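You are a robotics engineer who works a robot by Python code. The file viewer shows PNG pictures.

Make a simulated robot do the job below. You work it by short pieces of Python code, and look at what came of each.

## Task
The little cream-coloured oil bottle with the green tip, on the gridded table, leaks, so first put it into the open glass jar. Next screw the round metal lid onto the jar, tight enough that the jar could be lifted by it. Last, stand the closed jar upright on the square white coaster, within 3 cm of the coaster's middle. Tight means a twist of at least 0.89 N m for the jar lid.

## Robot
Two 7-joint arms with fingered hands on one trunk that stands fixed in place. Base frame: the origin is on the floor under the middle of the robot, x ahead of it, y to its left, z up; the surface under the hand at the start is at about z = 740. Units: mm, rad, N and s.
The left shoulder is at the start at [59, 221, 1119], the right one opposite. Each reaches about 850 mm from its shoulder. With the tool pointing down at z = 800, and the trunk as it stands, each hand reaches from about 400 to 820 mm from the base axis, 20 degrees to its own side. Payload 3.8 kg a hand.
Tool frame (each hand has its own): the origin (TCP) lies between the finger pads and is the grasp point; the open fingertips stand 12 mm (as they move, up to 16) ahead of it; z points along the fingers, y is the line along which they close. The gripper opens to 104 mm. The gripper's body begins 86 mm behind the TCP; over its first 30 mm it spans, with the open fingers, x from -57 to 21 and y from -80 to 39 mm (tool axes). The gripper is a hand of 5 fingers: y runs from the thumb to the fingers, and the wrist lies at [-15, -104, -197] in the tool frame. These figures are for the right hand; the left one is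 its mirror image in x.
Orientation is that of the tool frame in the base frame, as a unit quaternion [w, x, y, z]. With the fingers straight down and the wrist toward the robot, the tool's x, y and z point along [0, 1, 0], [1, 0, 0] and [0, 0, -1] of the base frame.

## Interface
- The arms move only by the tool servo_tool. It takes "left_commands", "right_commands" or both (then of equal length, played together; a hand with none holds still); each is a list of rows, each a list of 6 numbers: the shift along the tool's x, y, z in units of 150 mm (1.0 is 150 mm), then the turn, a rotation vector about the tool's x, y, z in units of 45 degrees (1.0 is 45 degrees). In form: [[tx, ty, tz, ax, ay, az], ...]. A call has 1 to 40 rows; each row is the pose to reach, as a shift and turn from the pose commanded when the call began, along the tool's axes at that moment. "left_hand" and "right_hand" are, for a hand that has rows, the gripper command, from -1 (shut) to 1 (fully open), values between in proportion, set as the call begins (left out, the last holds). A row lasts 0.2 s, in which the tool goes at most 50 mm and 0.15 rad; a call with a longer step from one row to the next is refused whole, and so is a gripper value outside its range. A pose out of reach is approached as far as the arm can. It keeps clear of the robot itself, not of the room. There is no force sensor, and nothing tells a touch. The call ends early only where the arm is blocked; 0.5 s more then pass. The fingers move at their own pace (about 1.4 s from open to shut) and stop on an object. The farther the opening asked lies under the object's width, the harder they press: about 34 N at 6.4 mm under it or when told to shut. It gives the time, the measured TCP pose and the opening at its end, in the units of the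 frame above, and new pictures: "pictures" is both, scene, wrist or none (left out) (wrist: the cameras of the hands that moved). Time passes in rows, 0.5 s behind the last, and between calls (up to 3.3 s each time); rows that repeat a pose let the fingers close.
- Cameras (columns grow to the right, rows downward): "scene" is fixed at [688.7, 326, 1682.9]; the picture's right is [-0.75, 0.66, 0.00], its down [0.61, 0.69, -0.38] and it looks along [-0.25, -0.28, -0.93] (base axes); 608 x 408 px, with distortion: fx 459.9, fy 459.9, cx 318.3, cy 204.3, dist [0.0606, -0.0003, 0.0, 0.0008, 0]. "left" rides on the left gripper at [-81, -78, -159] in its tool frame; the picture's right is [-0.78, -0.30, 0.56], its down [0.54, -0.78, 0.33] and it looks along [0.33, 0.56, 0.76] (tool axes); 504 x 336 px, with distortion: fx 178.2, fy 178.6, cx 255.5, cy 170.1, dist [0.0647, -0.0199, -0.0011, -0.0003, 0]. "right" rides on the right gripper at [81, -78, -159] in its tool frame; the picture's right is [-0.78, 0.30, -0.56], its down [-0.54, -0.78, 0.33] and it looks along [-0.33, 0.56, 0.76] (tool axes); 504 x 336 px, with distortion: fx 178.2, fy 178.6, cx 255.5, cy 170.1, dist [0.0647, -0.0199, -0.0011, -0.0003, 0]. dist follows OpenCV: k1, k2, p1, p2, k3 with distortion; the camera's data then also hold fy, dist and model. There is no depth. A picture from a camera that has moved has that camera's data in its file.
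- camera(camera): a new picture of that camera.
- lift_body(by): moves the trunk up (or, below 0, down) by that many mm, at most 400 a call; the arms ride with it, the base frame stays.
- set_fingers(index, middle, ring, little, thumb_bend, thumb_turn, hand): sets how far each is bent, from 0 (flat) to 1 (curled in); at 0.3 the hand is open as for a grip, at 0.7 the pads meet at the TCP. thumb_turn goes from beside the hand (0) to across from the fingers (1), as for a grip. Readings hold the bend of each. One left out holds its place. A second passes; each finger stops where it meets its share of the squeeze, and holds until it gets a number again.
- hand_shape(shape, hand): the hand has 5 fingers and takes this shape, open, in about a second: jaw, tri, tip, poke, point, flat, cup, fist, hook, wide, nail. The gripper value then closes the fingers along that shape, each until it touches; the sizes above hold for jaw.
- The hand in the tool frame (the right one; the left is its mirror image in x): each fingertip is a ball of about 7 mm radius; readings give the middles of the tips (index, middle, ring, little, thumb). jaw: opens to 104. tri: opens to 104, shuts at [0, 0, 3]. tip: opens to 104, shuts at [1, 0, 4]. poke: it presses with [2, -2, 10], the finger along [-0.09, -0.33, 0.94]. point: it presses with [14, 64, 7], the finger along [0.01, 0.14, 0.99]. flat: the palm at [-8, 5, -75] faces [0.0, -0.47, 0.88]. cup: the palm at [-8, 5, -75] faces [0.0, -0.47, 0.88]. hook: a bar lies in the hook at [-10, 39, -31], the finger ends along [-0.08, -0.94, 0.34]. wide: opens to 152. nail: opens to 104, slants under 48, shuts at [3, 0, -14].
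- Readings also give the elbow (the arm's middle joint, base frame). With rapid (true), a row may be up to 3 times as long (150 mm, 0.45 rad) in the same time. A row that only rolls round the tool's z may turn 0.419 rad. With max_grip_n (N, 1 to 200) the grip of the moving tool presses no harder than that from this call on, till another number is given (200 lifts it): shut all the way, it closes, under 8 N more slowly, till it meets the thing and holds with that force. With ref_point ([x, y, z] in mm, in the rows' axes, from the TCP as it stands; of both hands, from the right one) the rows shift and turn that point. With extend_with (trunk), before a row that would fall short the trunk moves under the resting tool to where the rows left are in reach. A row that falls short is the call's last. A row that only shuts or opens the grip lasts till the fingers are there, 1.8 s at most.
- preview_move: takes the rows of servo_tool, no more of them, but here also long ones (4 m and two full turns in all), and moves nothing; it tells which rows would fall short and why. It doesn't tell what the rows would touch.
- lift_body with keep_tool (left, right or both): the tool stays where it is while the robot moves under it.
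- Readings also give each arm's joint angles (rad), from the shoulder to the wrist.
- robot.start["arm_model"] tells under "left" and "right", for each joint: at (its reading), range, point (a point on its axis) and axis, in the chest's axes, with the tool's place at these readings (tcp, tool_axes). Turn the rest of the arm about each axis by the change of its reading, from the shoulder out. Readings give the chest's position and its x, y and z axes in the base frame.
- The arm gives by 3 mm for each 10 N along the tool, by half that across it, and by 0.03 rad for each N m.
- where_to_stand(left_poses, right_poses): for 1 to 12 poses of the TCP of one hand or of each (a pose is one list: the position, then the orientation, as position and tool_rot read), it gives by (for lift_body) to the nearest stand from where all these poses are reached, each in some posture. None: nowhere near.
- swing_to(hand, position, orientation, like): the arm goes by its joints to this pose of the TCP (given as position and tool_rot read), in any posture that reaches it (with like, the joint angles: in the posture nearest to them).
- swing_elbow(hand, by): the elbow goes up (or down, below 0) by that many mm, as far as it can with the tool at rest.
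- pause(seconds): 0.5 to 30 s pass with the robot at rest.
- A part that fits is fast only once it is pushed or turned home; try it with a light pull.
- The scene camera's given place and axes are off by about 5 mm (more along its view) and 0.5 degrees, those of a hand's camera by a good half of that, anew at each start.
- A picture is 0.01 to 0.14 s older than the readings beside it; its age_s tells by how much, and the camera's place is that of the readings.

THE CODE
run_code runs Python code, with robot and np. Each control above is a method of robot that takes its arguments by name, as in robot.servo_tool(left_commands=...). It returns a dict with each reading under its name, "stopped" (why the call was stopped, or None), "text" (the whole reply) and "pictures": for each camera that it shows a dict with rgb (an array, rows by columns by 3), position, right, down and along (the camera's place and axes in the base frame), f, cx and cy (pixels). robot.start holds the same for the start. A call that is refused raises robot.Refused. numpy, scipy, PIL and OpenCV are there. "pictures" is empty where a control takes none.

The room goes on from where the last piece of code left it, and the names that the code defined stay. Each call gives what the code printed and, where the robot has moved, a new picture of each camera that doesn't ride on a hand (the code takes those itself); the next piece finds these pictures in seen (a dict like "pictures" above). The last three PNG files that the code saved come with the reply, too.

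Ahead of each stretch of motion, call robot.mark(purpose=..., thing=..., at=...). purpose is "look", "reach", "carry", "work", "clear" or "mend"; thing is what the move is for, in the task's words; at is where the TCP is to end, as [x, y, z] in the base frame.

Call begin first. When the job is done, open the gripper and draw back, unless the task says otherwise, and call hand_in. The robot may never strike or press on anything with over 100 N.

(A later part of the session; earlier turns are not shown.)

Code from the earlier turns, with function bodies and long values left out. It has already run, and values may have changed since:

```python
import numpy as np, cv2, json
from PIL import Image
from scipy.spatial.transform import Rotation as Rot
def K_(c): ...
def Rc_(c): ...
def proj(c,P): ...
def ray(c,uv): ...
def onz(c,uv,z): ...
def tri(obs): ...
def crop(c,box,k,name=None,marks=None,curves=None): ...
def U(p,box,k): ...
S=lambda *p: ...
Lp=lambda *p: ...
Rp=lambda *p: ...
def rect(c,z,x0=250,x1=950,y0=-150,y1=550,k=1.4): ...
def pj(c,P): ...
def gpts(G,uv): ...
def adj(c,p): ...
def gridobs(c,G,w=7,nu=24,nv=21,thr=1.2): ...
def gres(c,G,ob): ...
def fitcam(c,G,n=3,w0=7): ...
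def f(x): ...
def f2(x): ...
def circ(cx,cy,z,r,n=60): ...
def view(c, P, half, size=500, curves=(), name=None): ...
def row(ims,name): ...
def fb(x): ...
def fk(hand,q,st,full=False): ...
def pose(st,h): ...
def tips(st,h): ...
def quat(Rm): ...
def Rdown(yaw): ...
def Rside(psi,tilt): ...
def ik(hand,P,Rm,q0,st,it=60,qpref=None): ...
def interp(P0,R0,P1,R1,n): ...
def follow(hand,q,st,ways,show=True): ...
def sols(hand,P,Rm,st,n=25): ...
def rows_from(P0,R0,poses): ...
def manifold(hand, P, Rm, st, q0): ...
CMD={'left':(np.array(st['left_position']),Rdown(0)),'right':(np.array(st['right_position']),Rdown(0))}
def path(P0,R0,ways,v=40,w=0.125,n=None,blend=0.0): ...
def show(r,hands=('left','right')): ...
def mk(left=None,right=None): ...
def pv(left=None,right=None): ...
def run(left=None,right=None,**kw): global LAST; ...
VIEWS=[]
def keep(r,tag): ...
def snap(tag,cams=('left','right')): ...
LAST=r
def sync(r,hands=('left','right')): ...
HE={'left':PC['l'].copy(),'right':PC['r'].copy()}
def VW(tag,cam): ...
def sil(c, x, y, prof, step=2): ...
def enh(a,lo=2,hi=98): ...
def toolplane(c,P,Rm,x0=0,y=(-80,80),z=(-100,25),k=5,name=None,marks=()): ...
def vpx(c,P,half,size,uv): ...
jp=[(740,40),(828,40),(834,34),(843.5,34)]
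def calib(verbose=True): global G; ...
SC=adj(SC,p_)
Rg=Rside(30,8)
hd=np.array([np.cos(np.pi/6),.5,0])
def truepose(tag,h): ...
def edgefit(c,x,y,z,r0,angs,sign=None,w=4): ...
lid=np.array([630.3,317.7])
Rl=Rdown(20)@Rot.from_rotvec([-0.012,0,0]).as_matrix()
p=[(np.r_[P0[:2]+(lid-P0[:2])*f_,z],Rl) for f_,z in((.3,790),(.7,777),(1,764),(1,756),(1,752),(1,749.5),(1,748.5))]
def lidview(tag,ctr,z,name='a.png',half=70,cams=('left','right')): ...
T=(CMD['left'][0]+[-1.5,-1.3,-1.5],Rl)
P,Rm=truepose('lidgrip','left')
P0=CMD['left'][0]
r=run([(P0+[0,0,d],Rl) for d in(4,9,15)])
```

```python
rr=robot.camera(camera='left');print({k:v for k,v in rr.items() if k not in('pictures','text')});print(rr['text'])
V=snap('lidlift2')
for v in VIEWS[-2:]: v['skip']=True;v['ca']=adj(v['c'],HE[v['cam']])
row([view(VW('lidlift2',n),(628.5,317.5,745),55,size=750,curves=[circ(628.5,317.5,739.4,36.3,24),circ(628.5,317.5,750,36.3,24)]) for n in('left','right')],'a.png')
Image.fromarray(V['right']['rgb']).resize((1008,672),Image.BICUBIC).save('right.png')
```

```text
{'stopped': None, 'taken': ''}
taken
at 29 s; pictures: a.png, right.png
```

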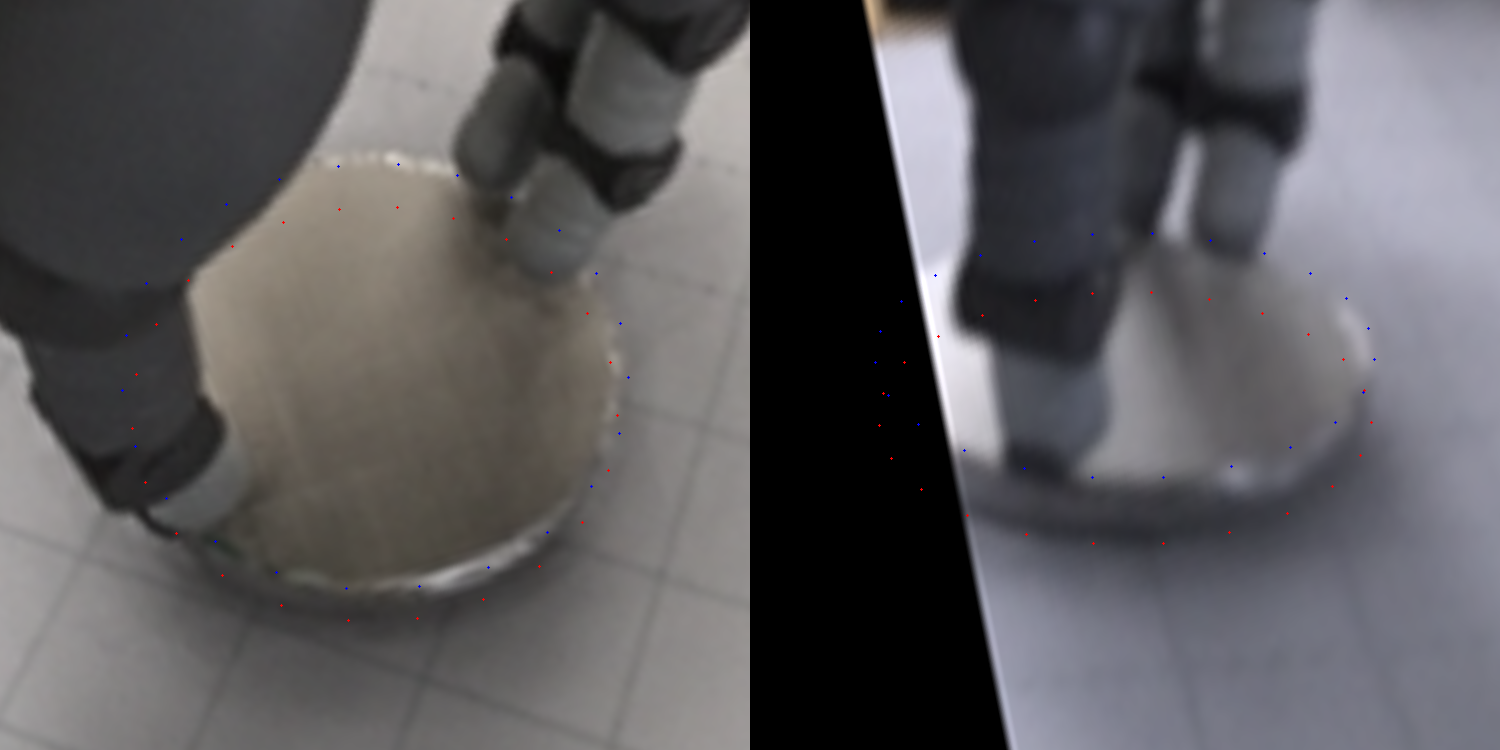

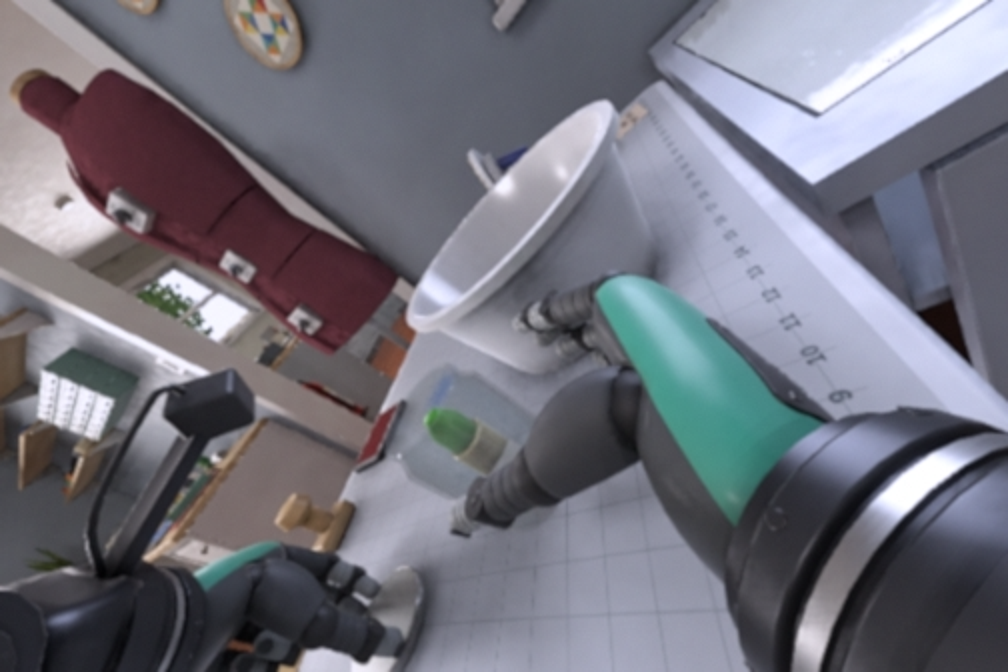

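```python
def avg(n,k=8):
    cs=[robot.camera(camera=n)['pictures'][n] for i in range(k)]
    print(n,np.abs(cs[0]['rgb'].astype(float)-cs[-1]['rgb']).mean())
    return np.mean([c['rgb'].astype(float) for c in cs],0).round().astype(np.uint8)
AV={}
for n in('left','right'):
    AV[n]=dict(VW('lidlift2',n));AV[n]['rgb']=avg(n)
AV['scene']=dict(SC);AV['scene']['rgb']=avg('scene',3)
row([enh(view(AV[n],(628.5,317.5,745),55,size=800),1,99) for n in('left','right')],'a.png')
row([enh(crop(AV['left'],(235,160,325,250),9),1,99),enh(crop(AV['right'],(160,266,230,336),9),1,99)[:, :][np.linspace(0,629,810).astype(int)][:,np.linspace(0,629,810).astype(int)]],'b.png')
crop(AV['scene'],(300,320,390,408),9,'c.png');
```

```text
left 13.18799996850592
right 9.115734835600907
scene 0.8614860143618851
at 29 s; pictures: a.png, b.png, c.png
```

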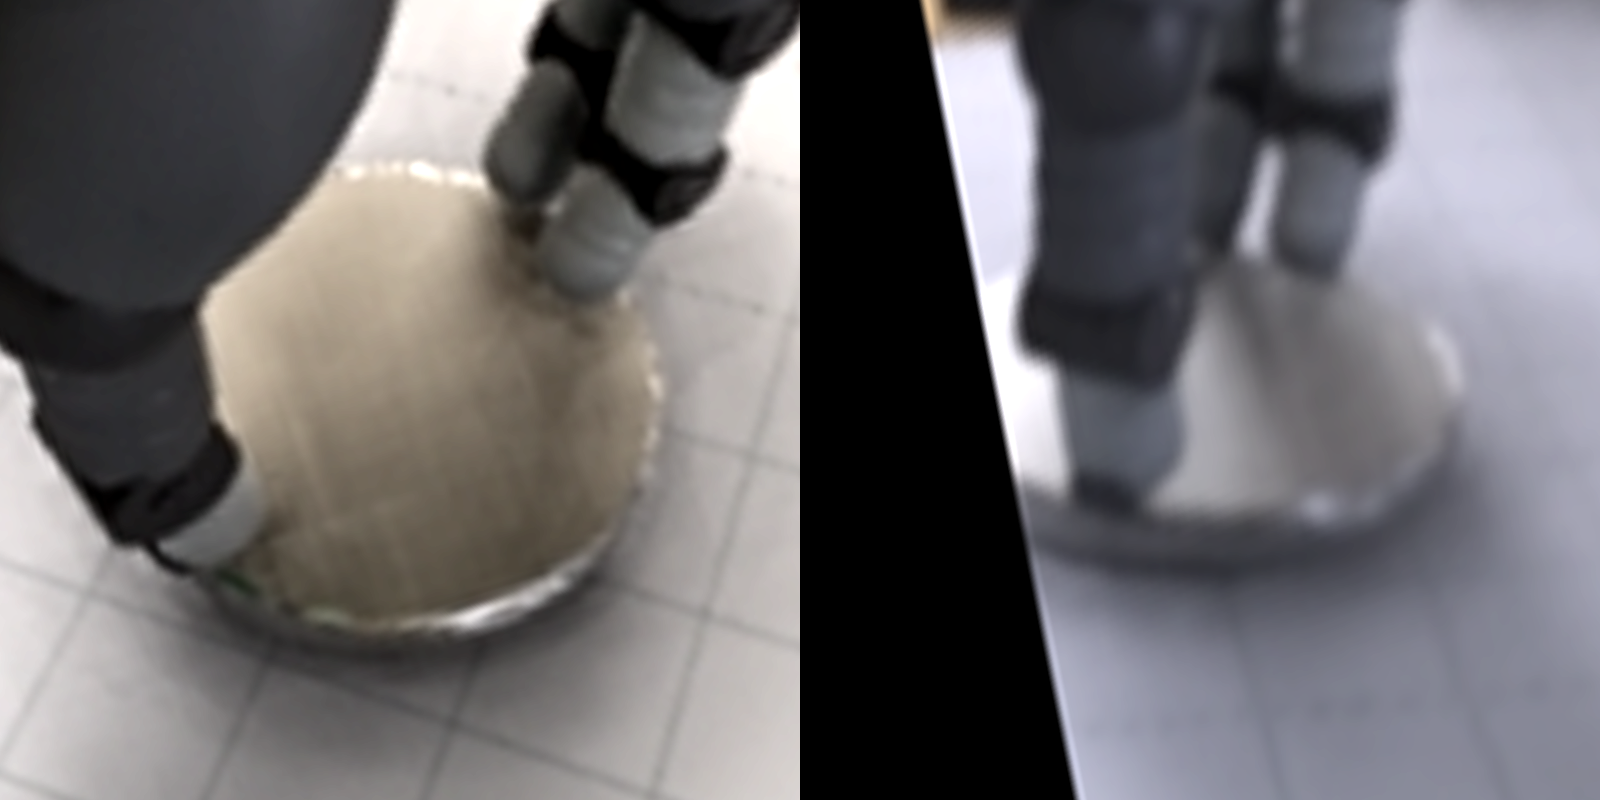

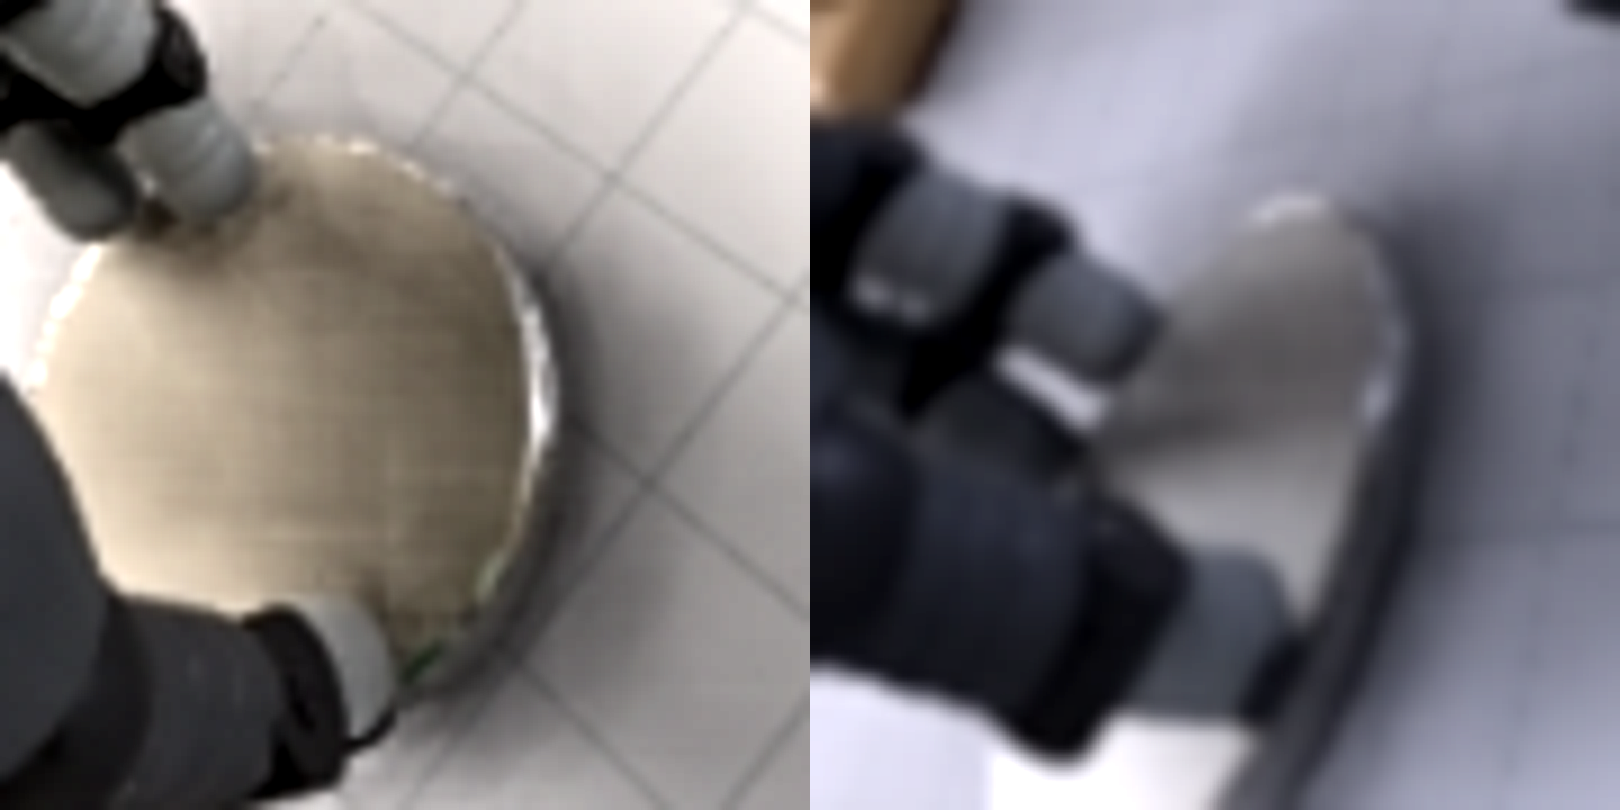

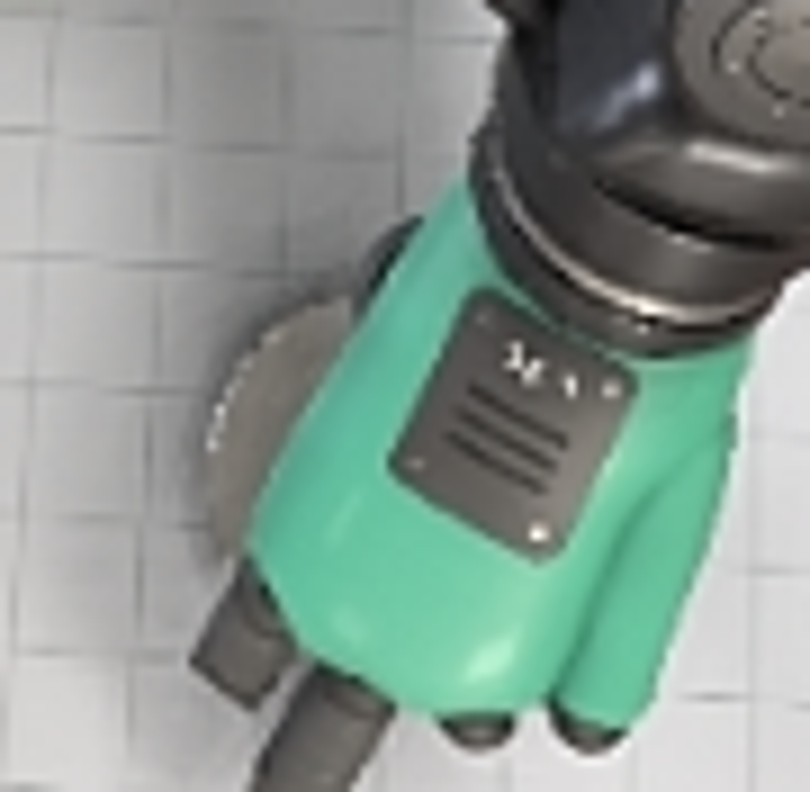

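```python
P0=CMD['left'][0]
r=run([(P0+[0,0,d],Rl) for d in(3,8)]);print(r['left_fingertips'],tips(r,'left')[[0,1,4]])
V=snap('lidlift3')
for v in VIEWS[-2:]: v['skip']=True;v['ca']=adj(v['c'],HE[v['cam']])
row([view(VW('lidlift3',n),(628.5,317.5,750),55,size=750,curves=[circ(628.5,317.5,739.4,36.3,24),circ(628.5,317.5,750,36.3,24),circ(628.5,317.5,758,36.3,24)]) for n in('left','right')],'a.png')
```

```text
t 29.9 stopped None
left P [631.8 319.6 770.4] dP [3.  3.2 0.4] dR [-0.008  0.002  0.009] w 49.4 q [0.159, 2.276, 0.323, 1.962, 1.511, -0.895, 1.218] bend [0.57, 0.49, 1.0, 1.0, 0.49, 1.0]
[[-7.8, 24.5, 3.0], [9.2, 34.2, 3.9], [26.5, -4.8, -64.4], [37.4, -6.1, -69.3], [0.6, -36.3, 3.0]] [[657.507 320.873 767.635]
 [660.64  340.19  766.686]
 [597.623 307.423 767.129]]
at 30 s; pictures: scene, a.png
```

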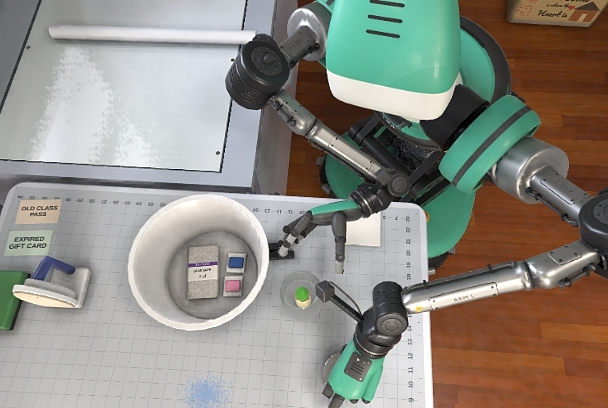

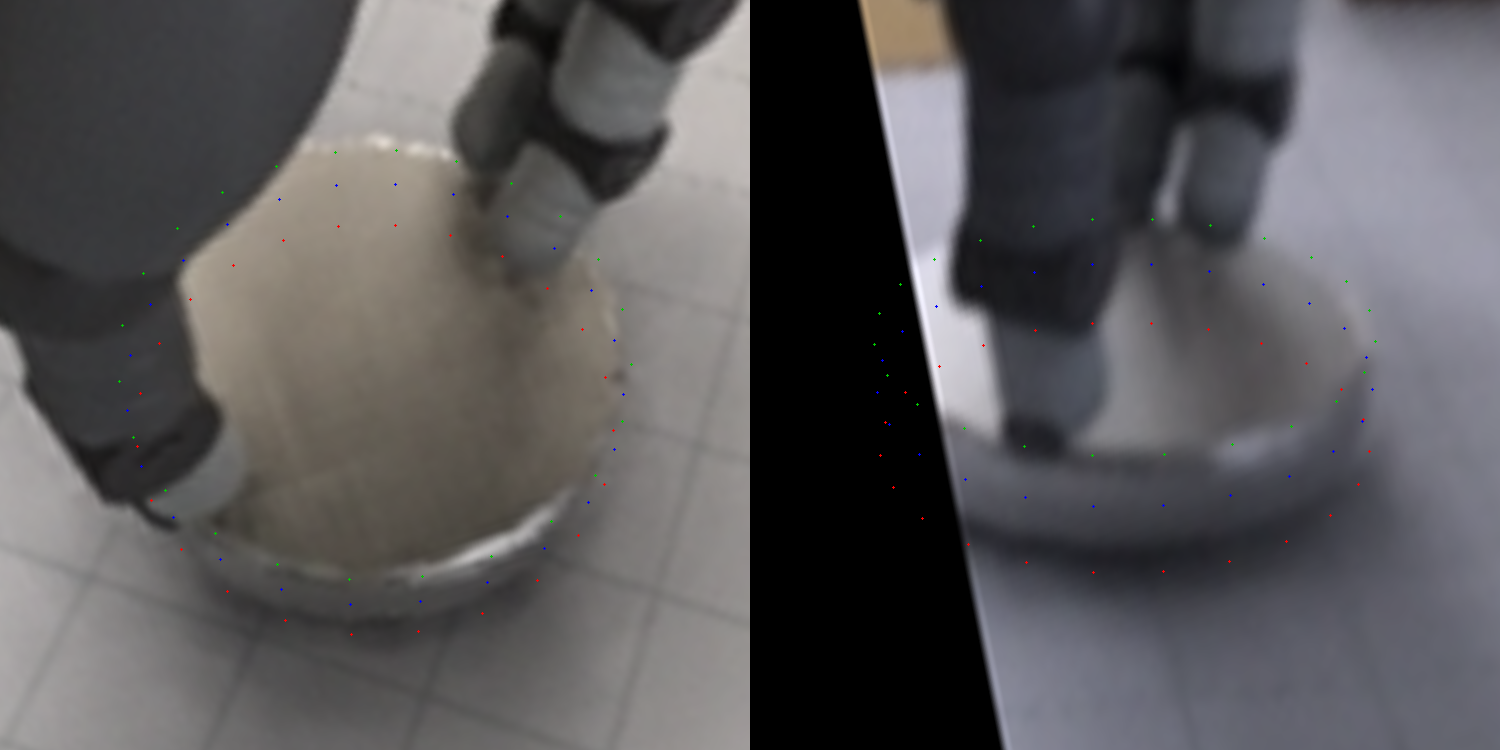

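```python
JC=np.array([598.3,165.0,0.])
robot.mark(purpose='reach',thing='glass jar',at=[602.6,167.5,799])
pr=path(*CMD['right'],[(JC-12*hd+[0,0,809],Rg),(JC+5*hd+[0,0,799],Rg)],v=16,blend=.5)
r=run(None,pr);print(r['left_fingertips'],r['left_grip_width'],tips(r,'right'))
V=snap('atjar');VIEWS[-2]['skip']=True;calib(verbose=False)
P,Rm=truepose('atjar','right');print(P,Rot.from_matrix(Rm@Rg.T).as_rotvec())
row([crop(VW(t,'left'),(225,150,320,245),6) for t in('lidlift2','lidlift3','atjar')],'a.png')
c=VW('atjar','right')
view(c,(*JC[:2],805),85,size=800,curves=[sil(c,*JC[:2],jp,4),circ(*JC[:2],843.5,34,30),tips(r,'right')],name='b.png')
sc=dict(SC);sc['rgb']=robot.camera(camera='scene')['pictures']['scene']['rgb']
crop(sc,(230,210,380,345),6,'c.png');
```

```text
t 31.8 stopped None
right P [603.1 166.1 800.3] dP [ 0.5 -1.4  1.3] dR [0.002 0.003 0.001] w 95.9 q [2.187, -0.134, -1.834, 1.717, -2.85, 1.902, 0.267] bend [0.32, 0.32, 0.32, 0.33, 0.34, 0.97]
[[-7.8, 24.5, 3.0], [9.2, 34.2, 3.9], [26.5, -4.8, -64.4], [37.4, -6.1, -69.3], [0.6, -36.3, 3.0]] 49.4 [[635.835 120.439 805.931]
 [633.663 118.197 789.084]
 [627.848 114.653 773.184]
 [610.091 107.772 760.213]
 [576.024 216.404 800.008]]
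G [311.326 183.646   0.785  25.463 739.25 ] {'left': array([ 1.978,  1.751, -0.646, -0.004, -0.001,  0.002]), 'right': array([ 0.348,  1.864, -0.58 ,  0.001,  0.001, -0.001])}
[602.883 166.504 801.055] [0.002 0.004 0.001]
at 32 s; pictures: scene, a.png, b.png, c.png
```

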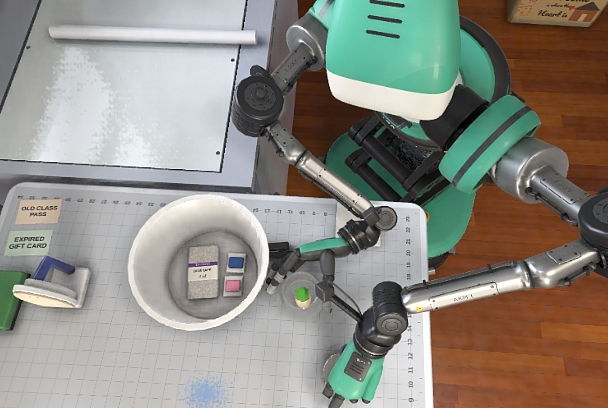

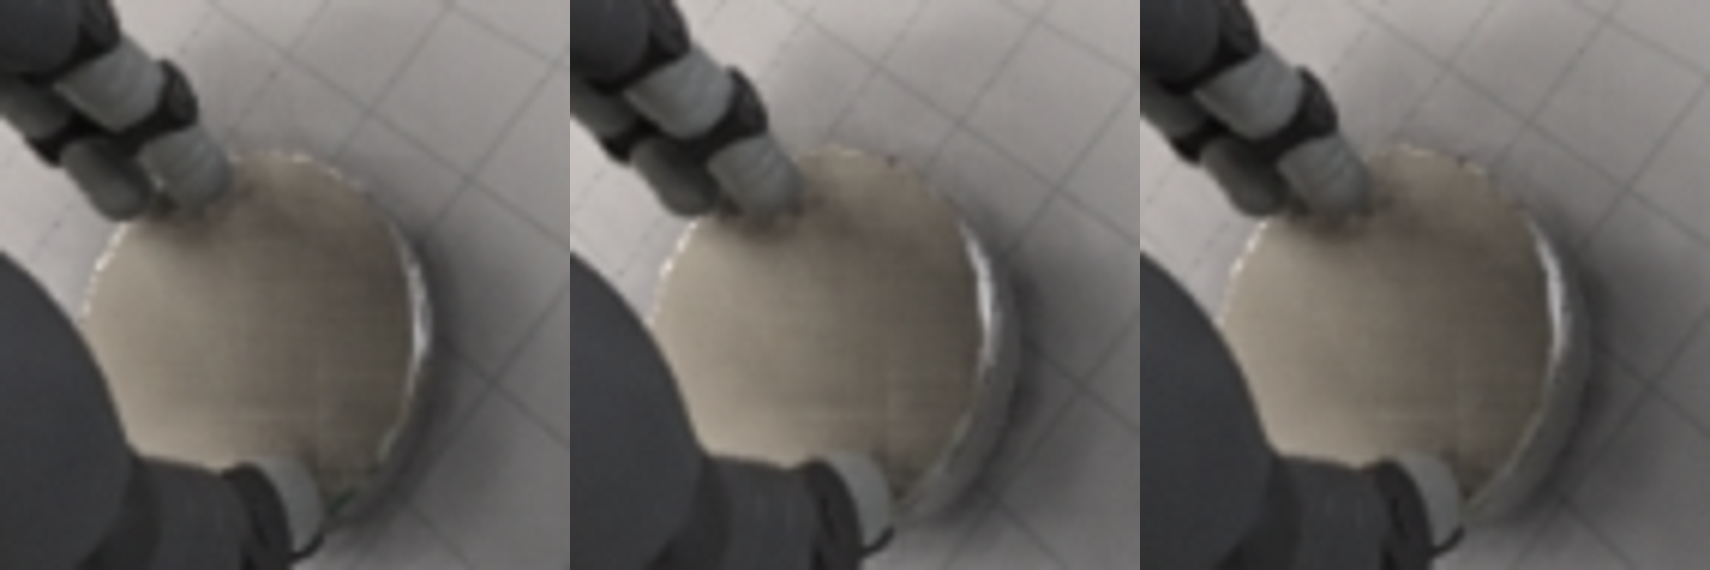

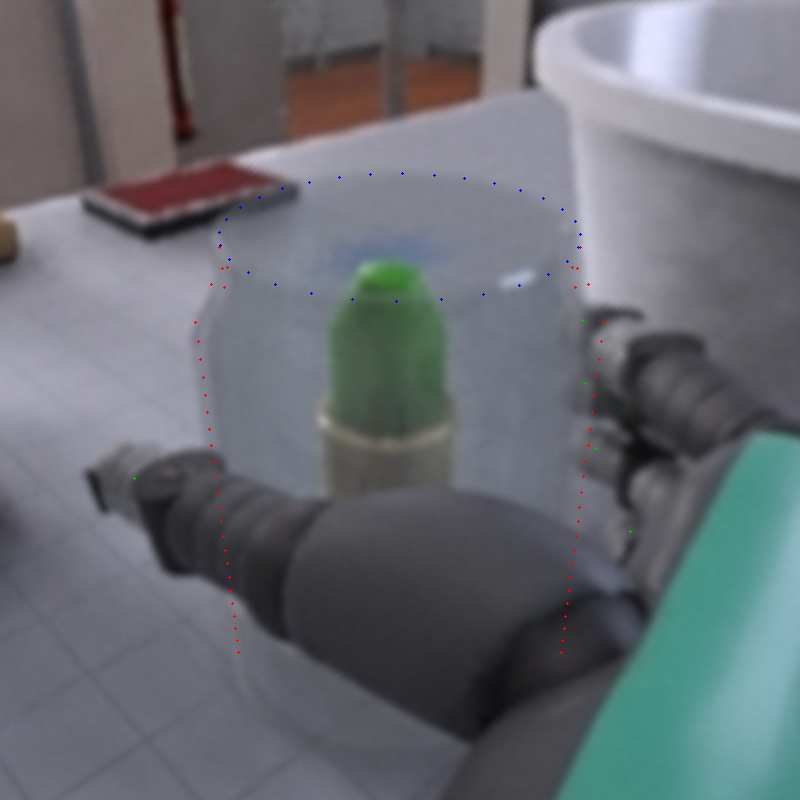

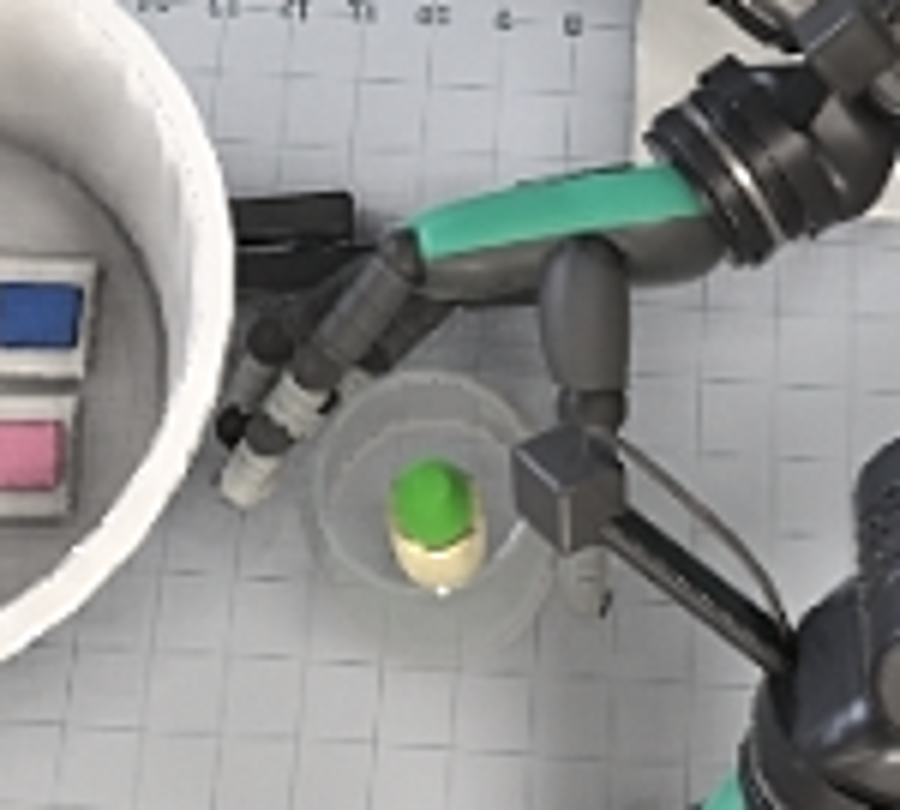

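```python
T=(CMD['right'][0]+[-0.7,1.3,-0.5],Rg)
r=run(None,[T]*4,right_hand=-1);print(r['right_fingertips'],r['left_grip_width'])
V=snap('gripjar');VIEWS[-2]['skip']=True;calib(verbose=False)
P,Rm=truepose('gripjar','right');print(P,Rot.from_matrix(Rm@Rg.T).as_rotvec())
c=VW('gripjar','right')
view(c,(*JC[:2],805),85,size=800,curves=[sil(c,*JC[:2],jp,4),circ(*JC[:2],843.5,34,30),tips(r,'right')],name='b.png')
sc=dict(SC);sc['rgb']=robot.camera(camera='scene')['pictures']['scene']['rgb']
crop(sc,(230,210,380,345),6,'c.png',curves=[pj(sc,circ(*JC[:2],843.5,34,30))]);
W=np.array([535,195,0.]);Rw=Rside(42,8)
def rtcp(Jxy,psi,z): return (np.r_[Jxy[:2],z]+4.5*np.array([np.cos(np.radians(psi)),np.sin(np.radians(psi)),0]),Rside(psi,8))
for W_,psi in(((535,195),42),((530,185),45),((520,180),45),((540,200),38)):
    print(W_,psi);pv(None,path(*CMD['right'],[rtcp(JC,30,806),rtcp(np.array(W_),psi,806),rtcp(np.array(W_),psi,799)]))
```

```text
t 33.2 stopped None
right P [603.3 166.5 798.6] dP [ 1.4 -2.3  0.1] dR [0.002 0.002 0.001] w 77.9 q [2.185, -0.138, -1.836, 1.716, -2.85, 1.904, 0.269] bend [0.46, 0.45, 0.45, 0.44, 0.35, 0.98]
[[6.6, 38.6, 3.9], [-10.9, 39.2, 3.6], [-27.0, 39.9, -0.5], [-41.6, 41.8, -12.3], [-0.3, -54.2, 2.9]] 49.4
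G [311.309 183.689   0.785  25.469 739.191] {'left': array([ 1.993,  1.73 , -0.649, -0.004, -0.001,  0.003]), 'right': array([ 0.322,  1.866, -0.76 ,  0.001,  0.001, -0.001])}
[602.364 167.038 799.387] [0.003 0.002 0.002]
(535, 195) 42
every row is in reach
right fingertips at the last pose, as now bent (base frame): [[568.0, 171.0, 805.0], [567.0, 170.0, 788.0], [563.0, 165.0, 773.0], [554.0, 154.0, 760.0], [505.0, 239.0, 799.0]]
(530, 185) 45
every row is in reach
right fingertips at the last pose, as now bent (base frame): [[565.0, 163.0, 805.0], [563.0, 161.0, 788.0], [559.0, 156.0, 773.0], [551.0, 145.0, 760.0], [498.0, 228.0, 799.0]]
(520, 180) 45
every row is in reach
right fingertips at the last pose, as now bent (base frame): [[555.0, 158.0, 805.0], [553.0, 156.0, 788.0], [549.0, 151.0, 773.0], [541.0, 140.0, 760.0], [488.0, 223.0, 799.0]]
(540, 200) 38
every row is in reach
right fingertips at the last pose, as now bent (base frame): [[572.0, 174.0, 805.0], [570.0, 173.0, 788.0], [566.0, 168.0, 773.0], [556.0, 158.0, 760.0], [513.0, 246.0, 799.0]]
at 33 s; pictures: scene, b.png, c.png
```

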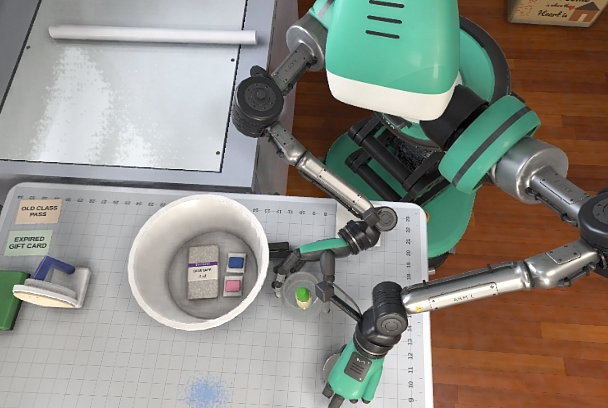

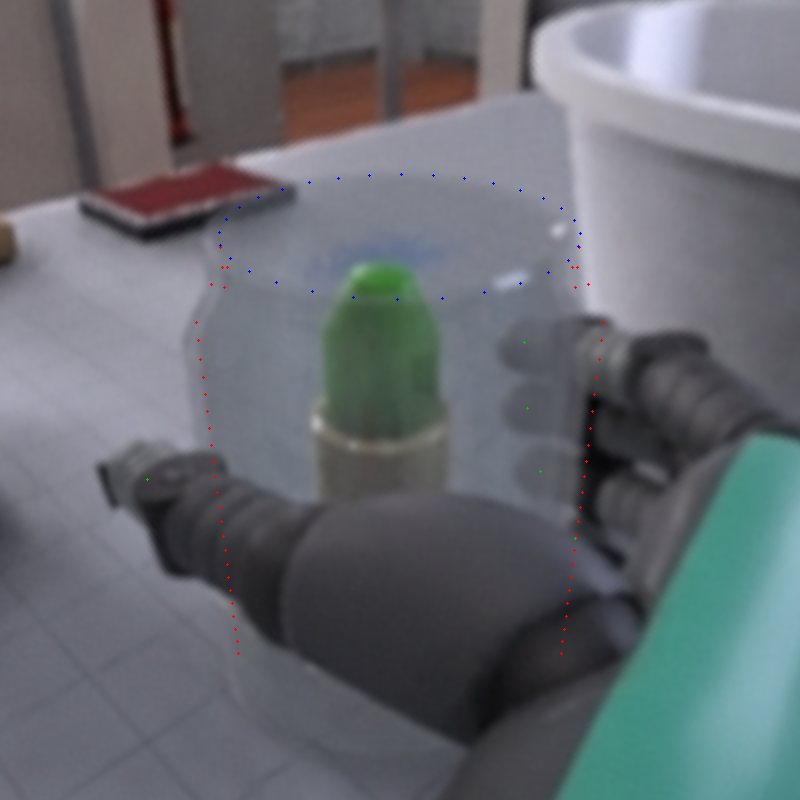

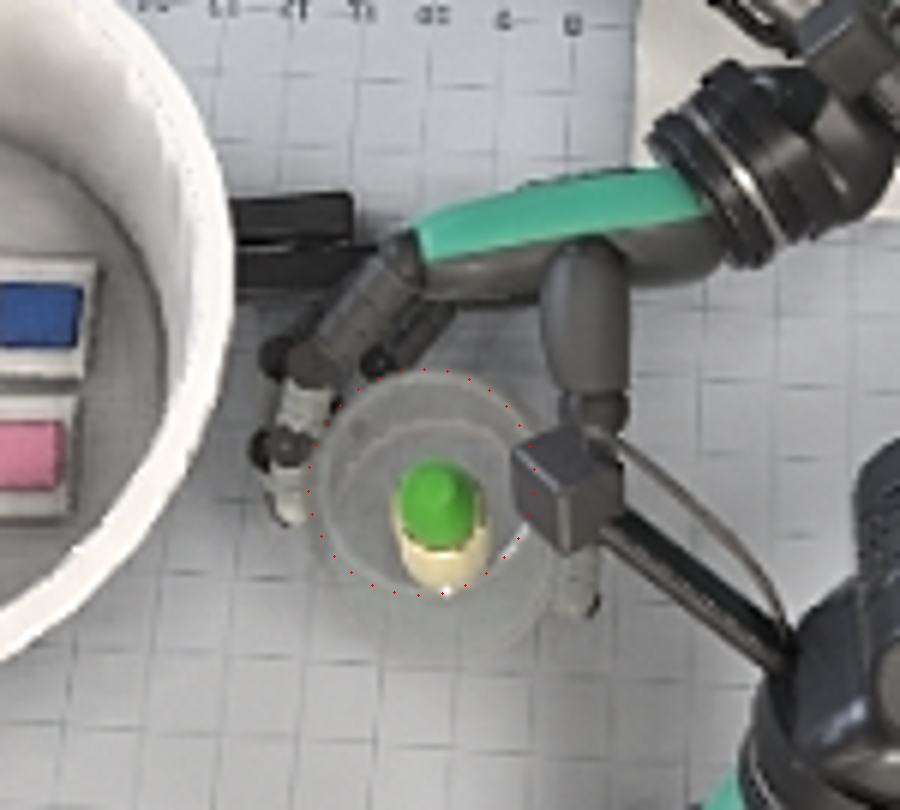

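```python
Pr0=CMD['right'][0].copy();jt=Rg.T@(np.r_[596.5,167.5,Pr0[2]]-Pr0)   # jar axis in the right tool frame
def rpose(W,psi,dz):
    Rm=Rside(psi,8);P=np.r_[W[:2],Pr0[2]+dz]-Rm@jt;return P,Rm
W=np.array([530,188.]);PSI=44
pr=path(*CMD['right'],[rpose((596.5,167.5),30,7),rpose(W,PSI,7),rpose(W,PSI,-0.5)],v=11,blend=.4)
# lid in the left tool frame
Pl,Rl_=pose(LAST,'left');lt=Rl_.T@(np.array([628.2,318.0,758.5])-Pl);print('lid in tool',lt)
off=Pl-CMD['left'][0]
CMD['left']=(Pl+[-.5,-.3,0],Rl_)
def lpose(xy,yaw,ztop,tilt=(-0.018,0)):
    Rm=Rdown(yaw)@Rot.from_rotvec([*tilt,0]).as_matrix();return np.r_[xy[:2],ztop]-Rm@lt,Rm
print(Rot.from_matrix(Rdown(20).T@Rl_).as_rotvec())
pl=path(*CMD['left'],[lpose((625,312),24,835),lpose((595,275),35,880),lpose(W,55,880),lpose(W,55,872)],v=17,blend=1.0)
print(len(pr),len(pl));print(np.array([q[0] for q in pl]).round());print(np.array([q[0] for q in pr]).round())
pv(pl,pr)
```

```text
lid in tool [-0.455 -3.494 12.078]
[-0.007 -0.007 -0.009]
10 18
[[631. 319. 774.]
 [630. 318. 783.]
 [630. 317. 798.]
 [629. 316. 815.]
 [628. 314. 831.]
 [624. 310. 846.]
 [619. 303. 860.]
 [611. 294. 871.]
 [603. 284. 882.]
 [594. 273. 889.]
 [584. 260. 892.]
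 [574. 247. 892.]
 [564. 233. 892.]
 [554. 220. 892.]
 [544. 207. 891.]
 [536. 197. 888.]
 [533. 193. 885.]
 [532. 191. 884.]]
[[602. 169. 801.]
 [599. 170. 805.]
 [589. 173. 805.]
 [579. 176. 806.]
 [568. 180. 806.]
 [558. 183. 806.]
 [547. 187. 805.]
 [538. 190. 805.]
 [535. 190. 800.]
 [535. 191. 798.]]
every row is in reach
left fingertips at the last pose, as now bent (base frame): [[552.0, 205.0, 880.0], [543.0, 223.0, 879.0], [506.0, 200.0, 947.0], [497.0, 205.0, 952.0], [511.0, 161.0, 878.0]]
right fingertips at the last pose, as now bent (base frame): [[566.0, 165.0, 804.0], [564.0, 163.0, 787.0], [560.0, 158.0, 772.0], [552.0, 147.0, 759.0], [500.0, 231.0, 798.0]]
at 33 s; pictures: scene
```

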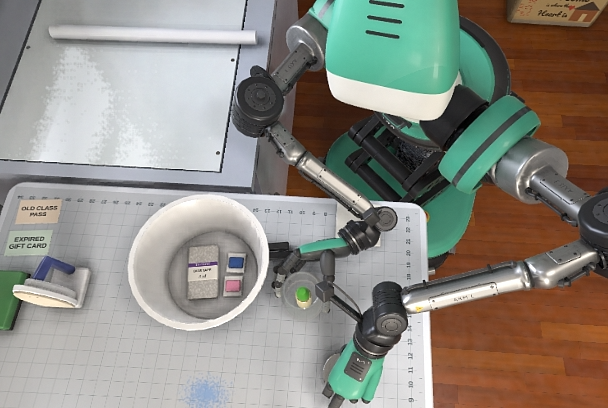

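```python
def lpose(xy,yaw,ztop,tilt=(-0.007,-0.007)):
    Rm=Rdown(yaw)@Rot.from_rotvec([*tilt,0]).as_matrix();return np.r_[xy[:2],ztop]-Rm@lt,Rm
pl=path(*CMD['left'],[lpose((625,312),24,835),lpose((595,275),35,880),lpose(W,55,880),lpose(W,55,872)],v=17,blend=1.0)
robot.mark(purpose='carry',thing='jar lid',at=[float(v) for v in pl[-1][0]])
r=run(pl,pr);print(r['left_fingertips'],r['right_fingertips'])
V=snap('over');calib(verbose=False)
for h in('left','right'):
    P,Rm=truepose('over',h);print(h,P,Rot.from_matrix(Rm@CMD[h][1].T).as_rotvec())
for n in V: Image.fromarray(V[n]['rgb']).resize((1008,672),Image.BICUBIC).save(n+'.png')
row([view(VW('over',n),(*W,845),70,size=750,curves=[sil(VW('over',n),*W,jp,4),circ(*W,843.5,34,30),circ(*W,872,36.3,30),circ(*W,858,36.3,30)]) for n in('left','right')],'a.png')
```

```text
t 37.1 stopped None
left P [529.9 190.7 883.1] dP [-1.6 -0.4 -1. ] dR [ 0.004  0.002 -0.   ] w 49.3 q [0.115, 2.505, 0.908, 2.019, 1.826, -1.674, 1.967] bend [0.57, 0.49, 1.0, 1.0, 0.49, 1.0]
right P [535.9 188.9 799.5] dP [ 0.9 -1.7  1.5] dR [-0.004 -0.003 -0.006] w 72.6 q [2.257, -0.112, -1.862, 1.957, -2.864, 1.859, 0.316] bend [0.46, 0.45, 0.44, 0.45, 0.38, 0.99]
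[[-7.8, 24.5, 3.0], [9.2, 34.2, 3.9], [26.5, -4.8, -64.4], [37.4, -6.1, -69.3], [0.6, -36.3, 3.0]] [[5.9, 37.8, 4.3], [-10.9, 39.2, 3.6], [-28.4, 40.9, 1.5], [-42.4, 41.8, -12.1], [0.2, -46.3, 4.9]]
G [311.345 183.714   0.785  25.47  739.143] {'left': array([ 2.009,  1.692, -0.583, -0.004, -0.001,  0.003]), 'right': array([ 0.241,  1.856, -0.86 ,  0.001,  0.002, -0.001])}
left [529.76  190.722 882.936] [ 0.004  0.003 -0.001]
right [535.049 188.807 800.185] [-0.006 -0.002 -0.006]
at 37 s; pictures: scene, left.png, right.png, a.png
```

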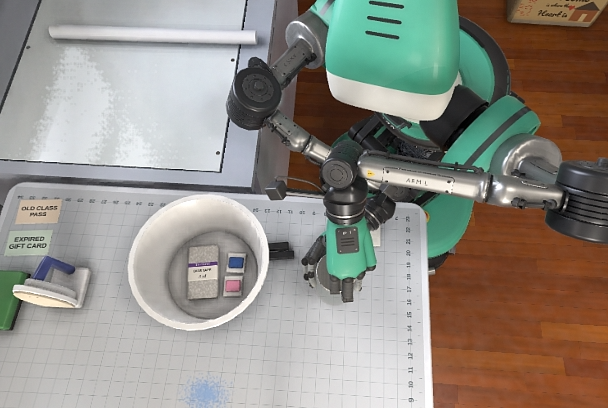

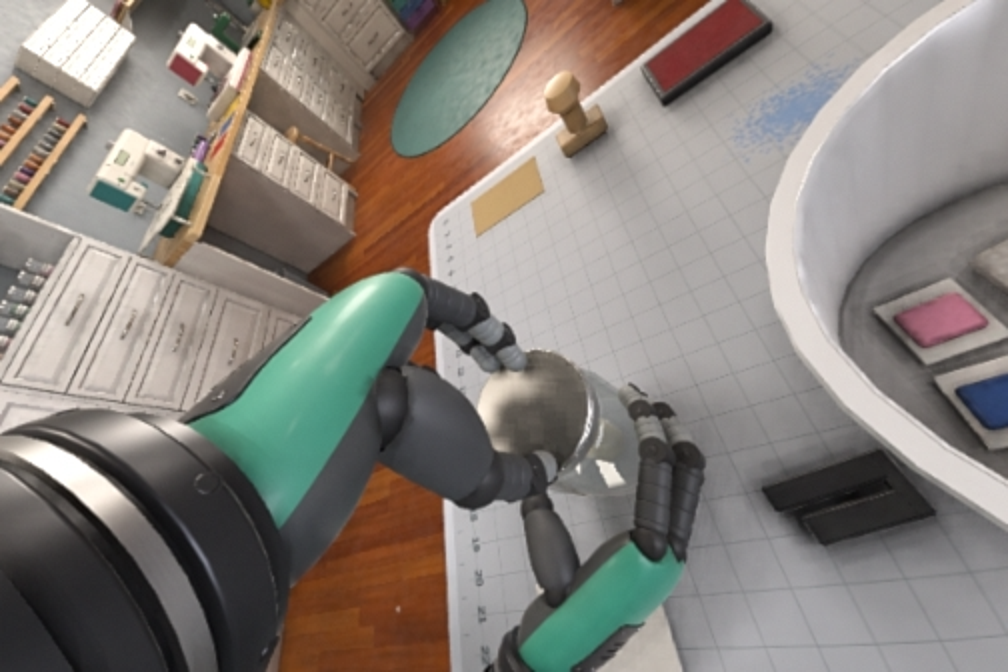

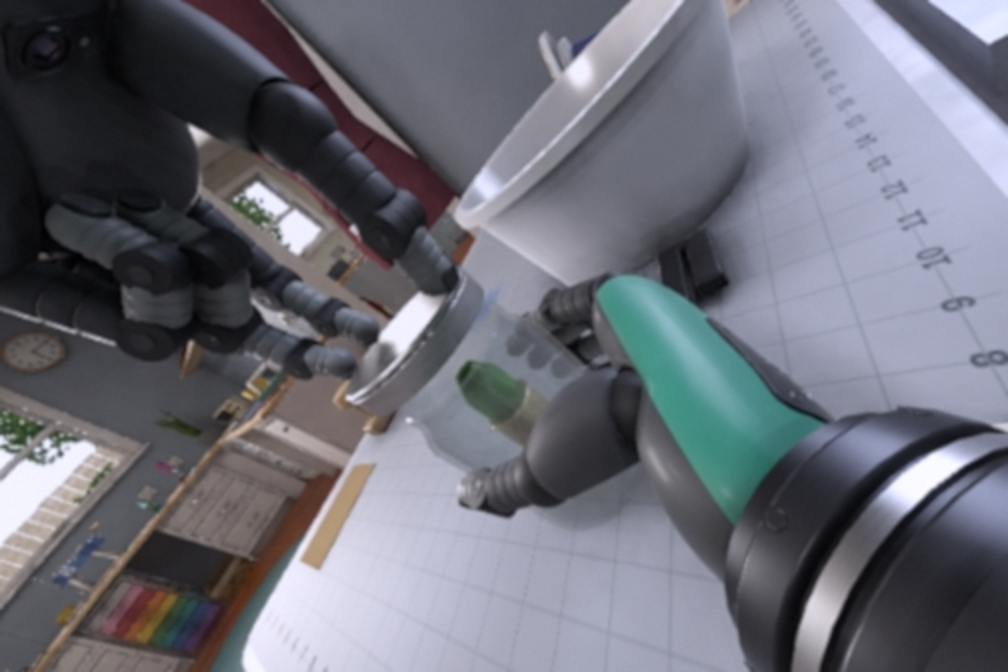

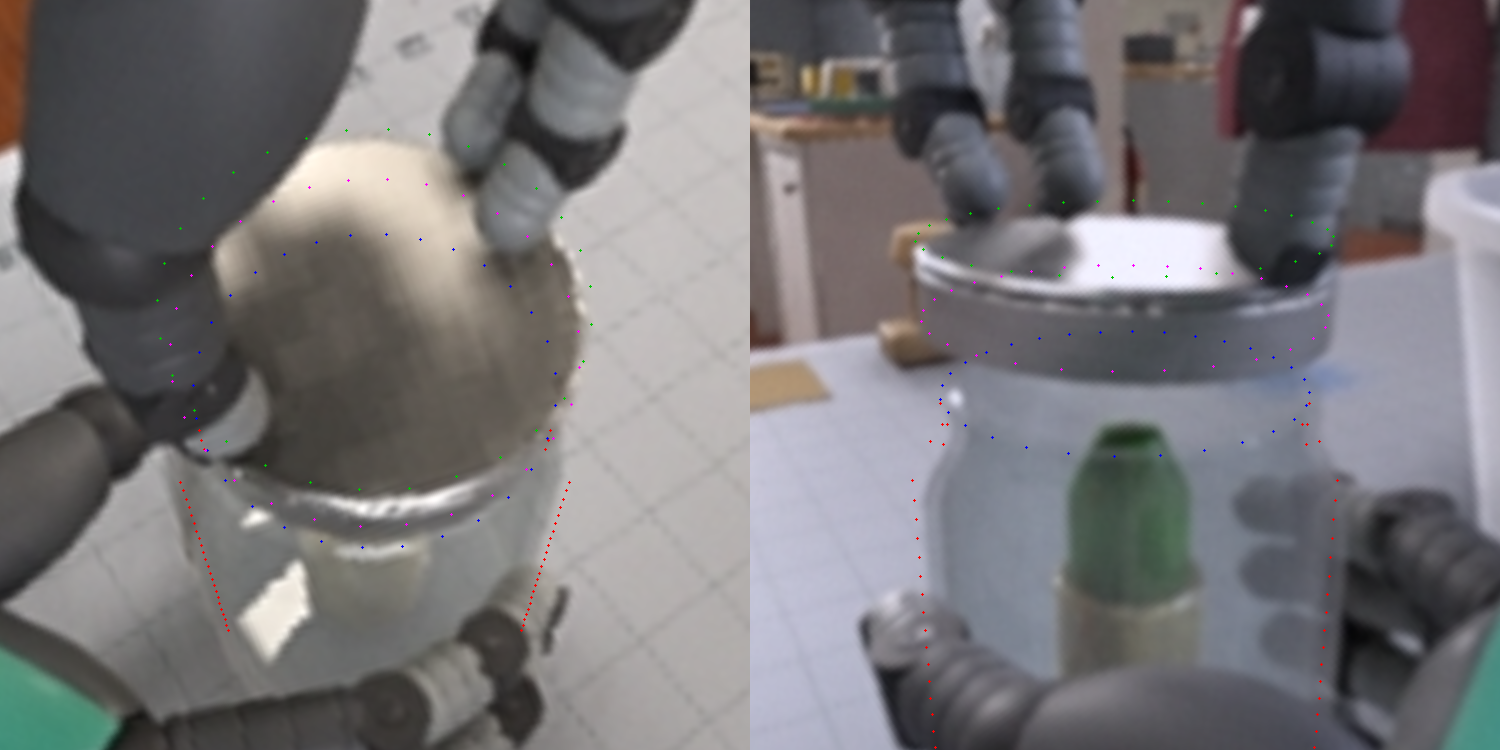

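```python
AV={}
for n in('left','right'):
    AV[n]=dict(VW('over',n));AV[n]['rgb']=avg(n,6)
JW=np.array([529.2,185.7]);LW=np.array([528.5,188.1])
jp=[(740,39.7),(824,39.7),(833,34),(843.5,34)]
def both(JW,LW,zt,name,half=52,zc=845):
    row([view(AV[n],(*JW,zc),half,size=900,curves=[sil(AV[n],*JW,jp,3),circ(*JW,843.5,34,40),circ(*LW,zt,35.5,40),circ(*LW,zt-13.5,36.3,40)]) for n in('left','right')],name)
both(JW,LW,869.5,'a.png')
row([enh(view(AV[n],(*JW,845),52,size=900),15,95) for n in('left','right')],'b.png')
```

```text
left 3.974481922398589
right 6.9443302784076595
at 37 s; pictures: a.png, b.png
```

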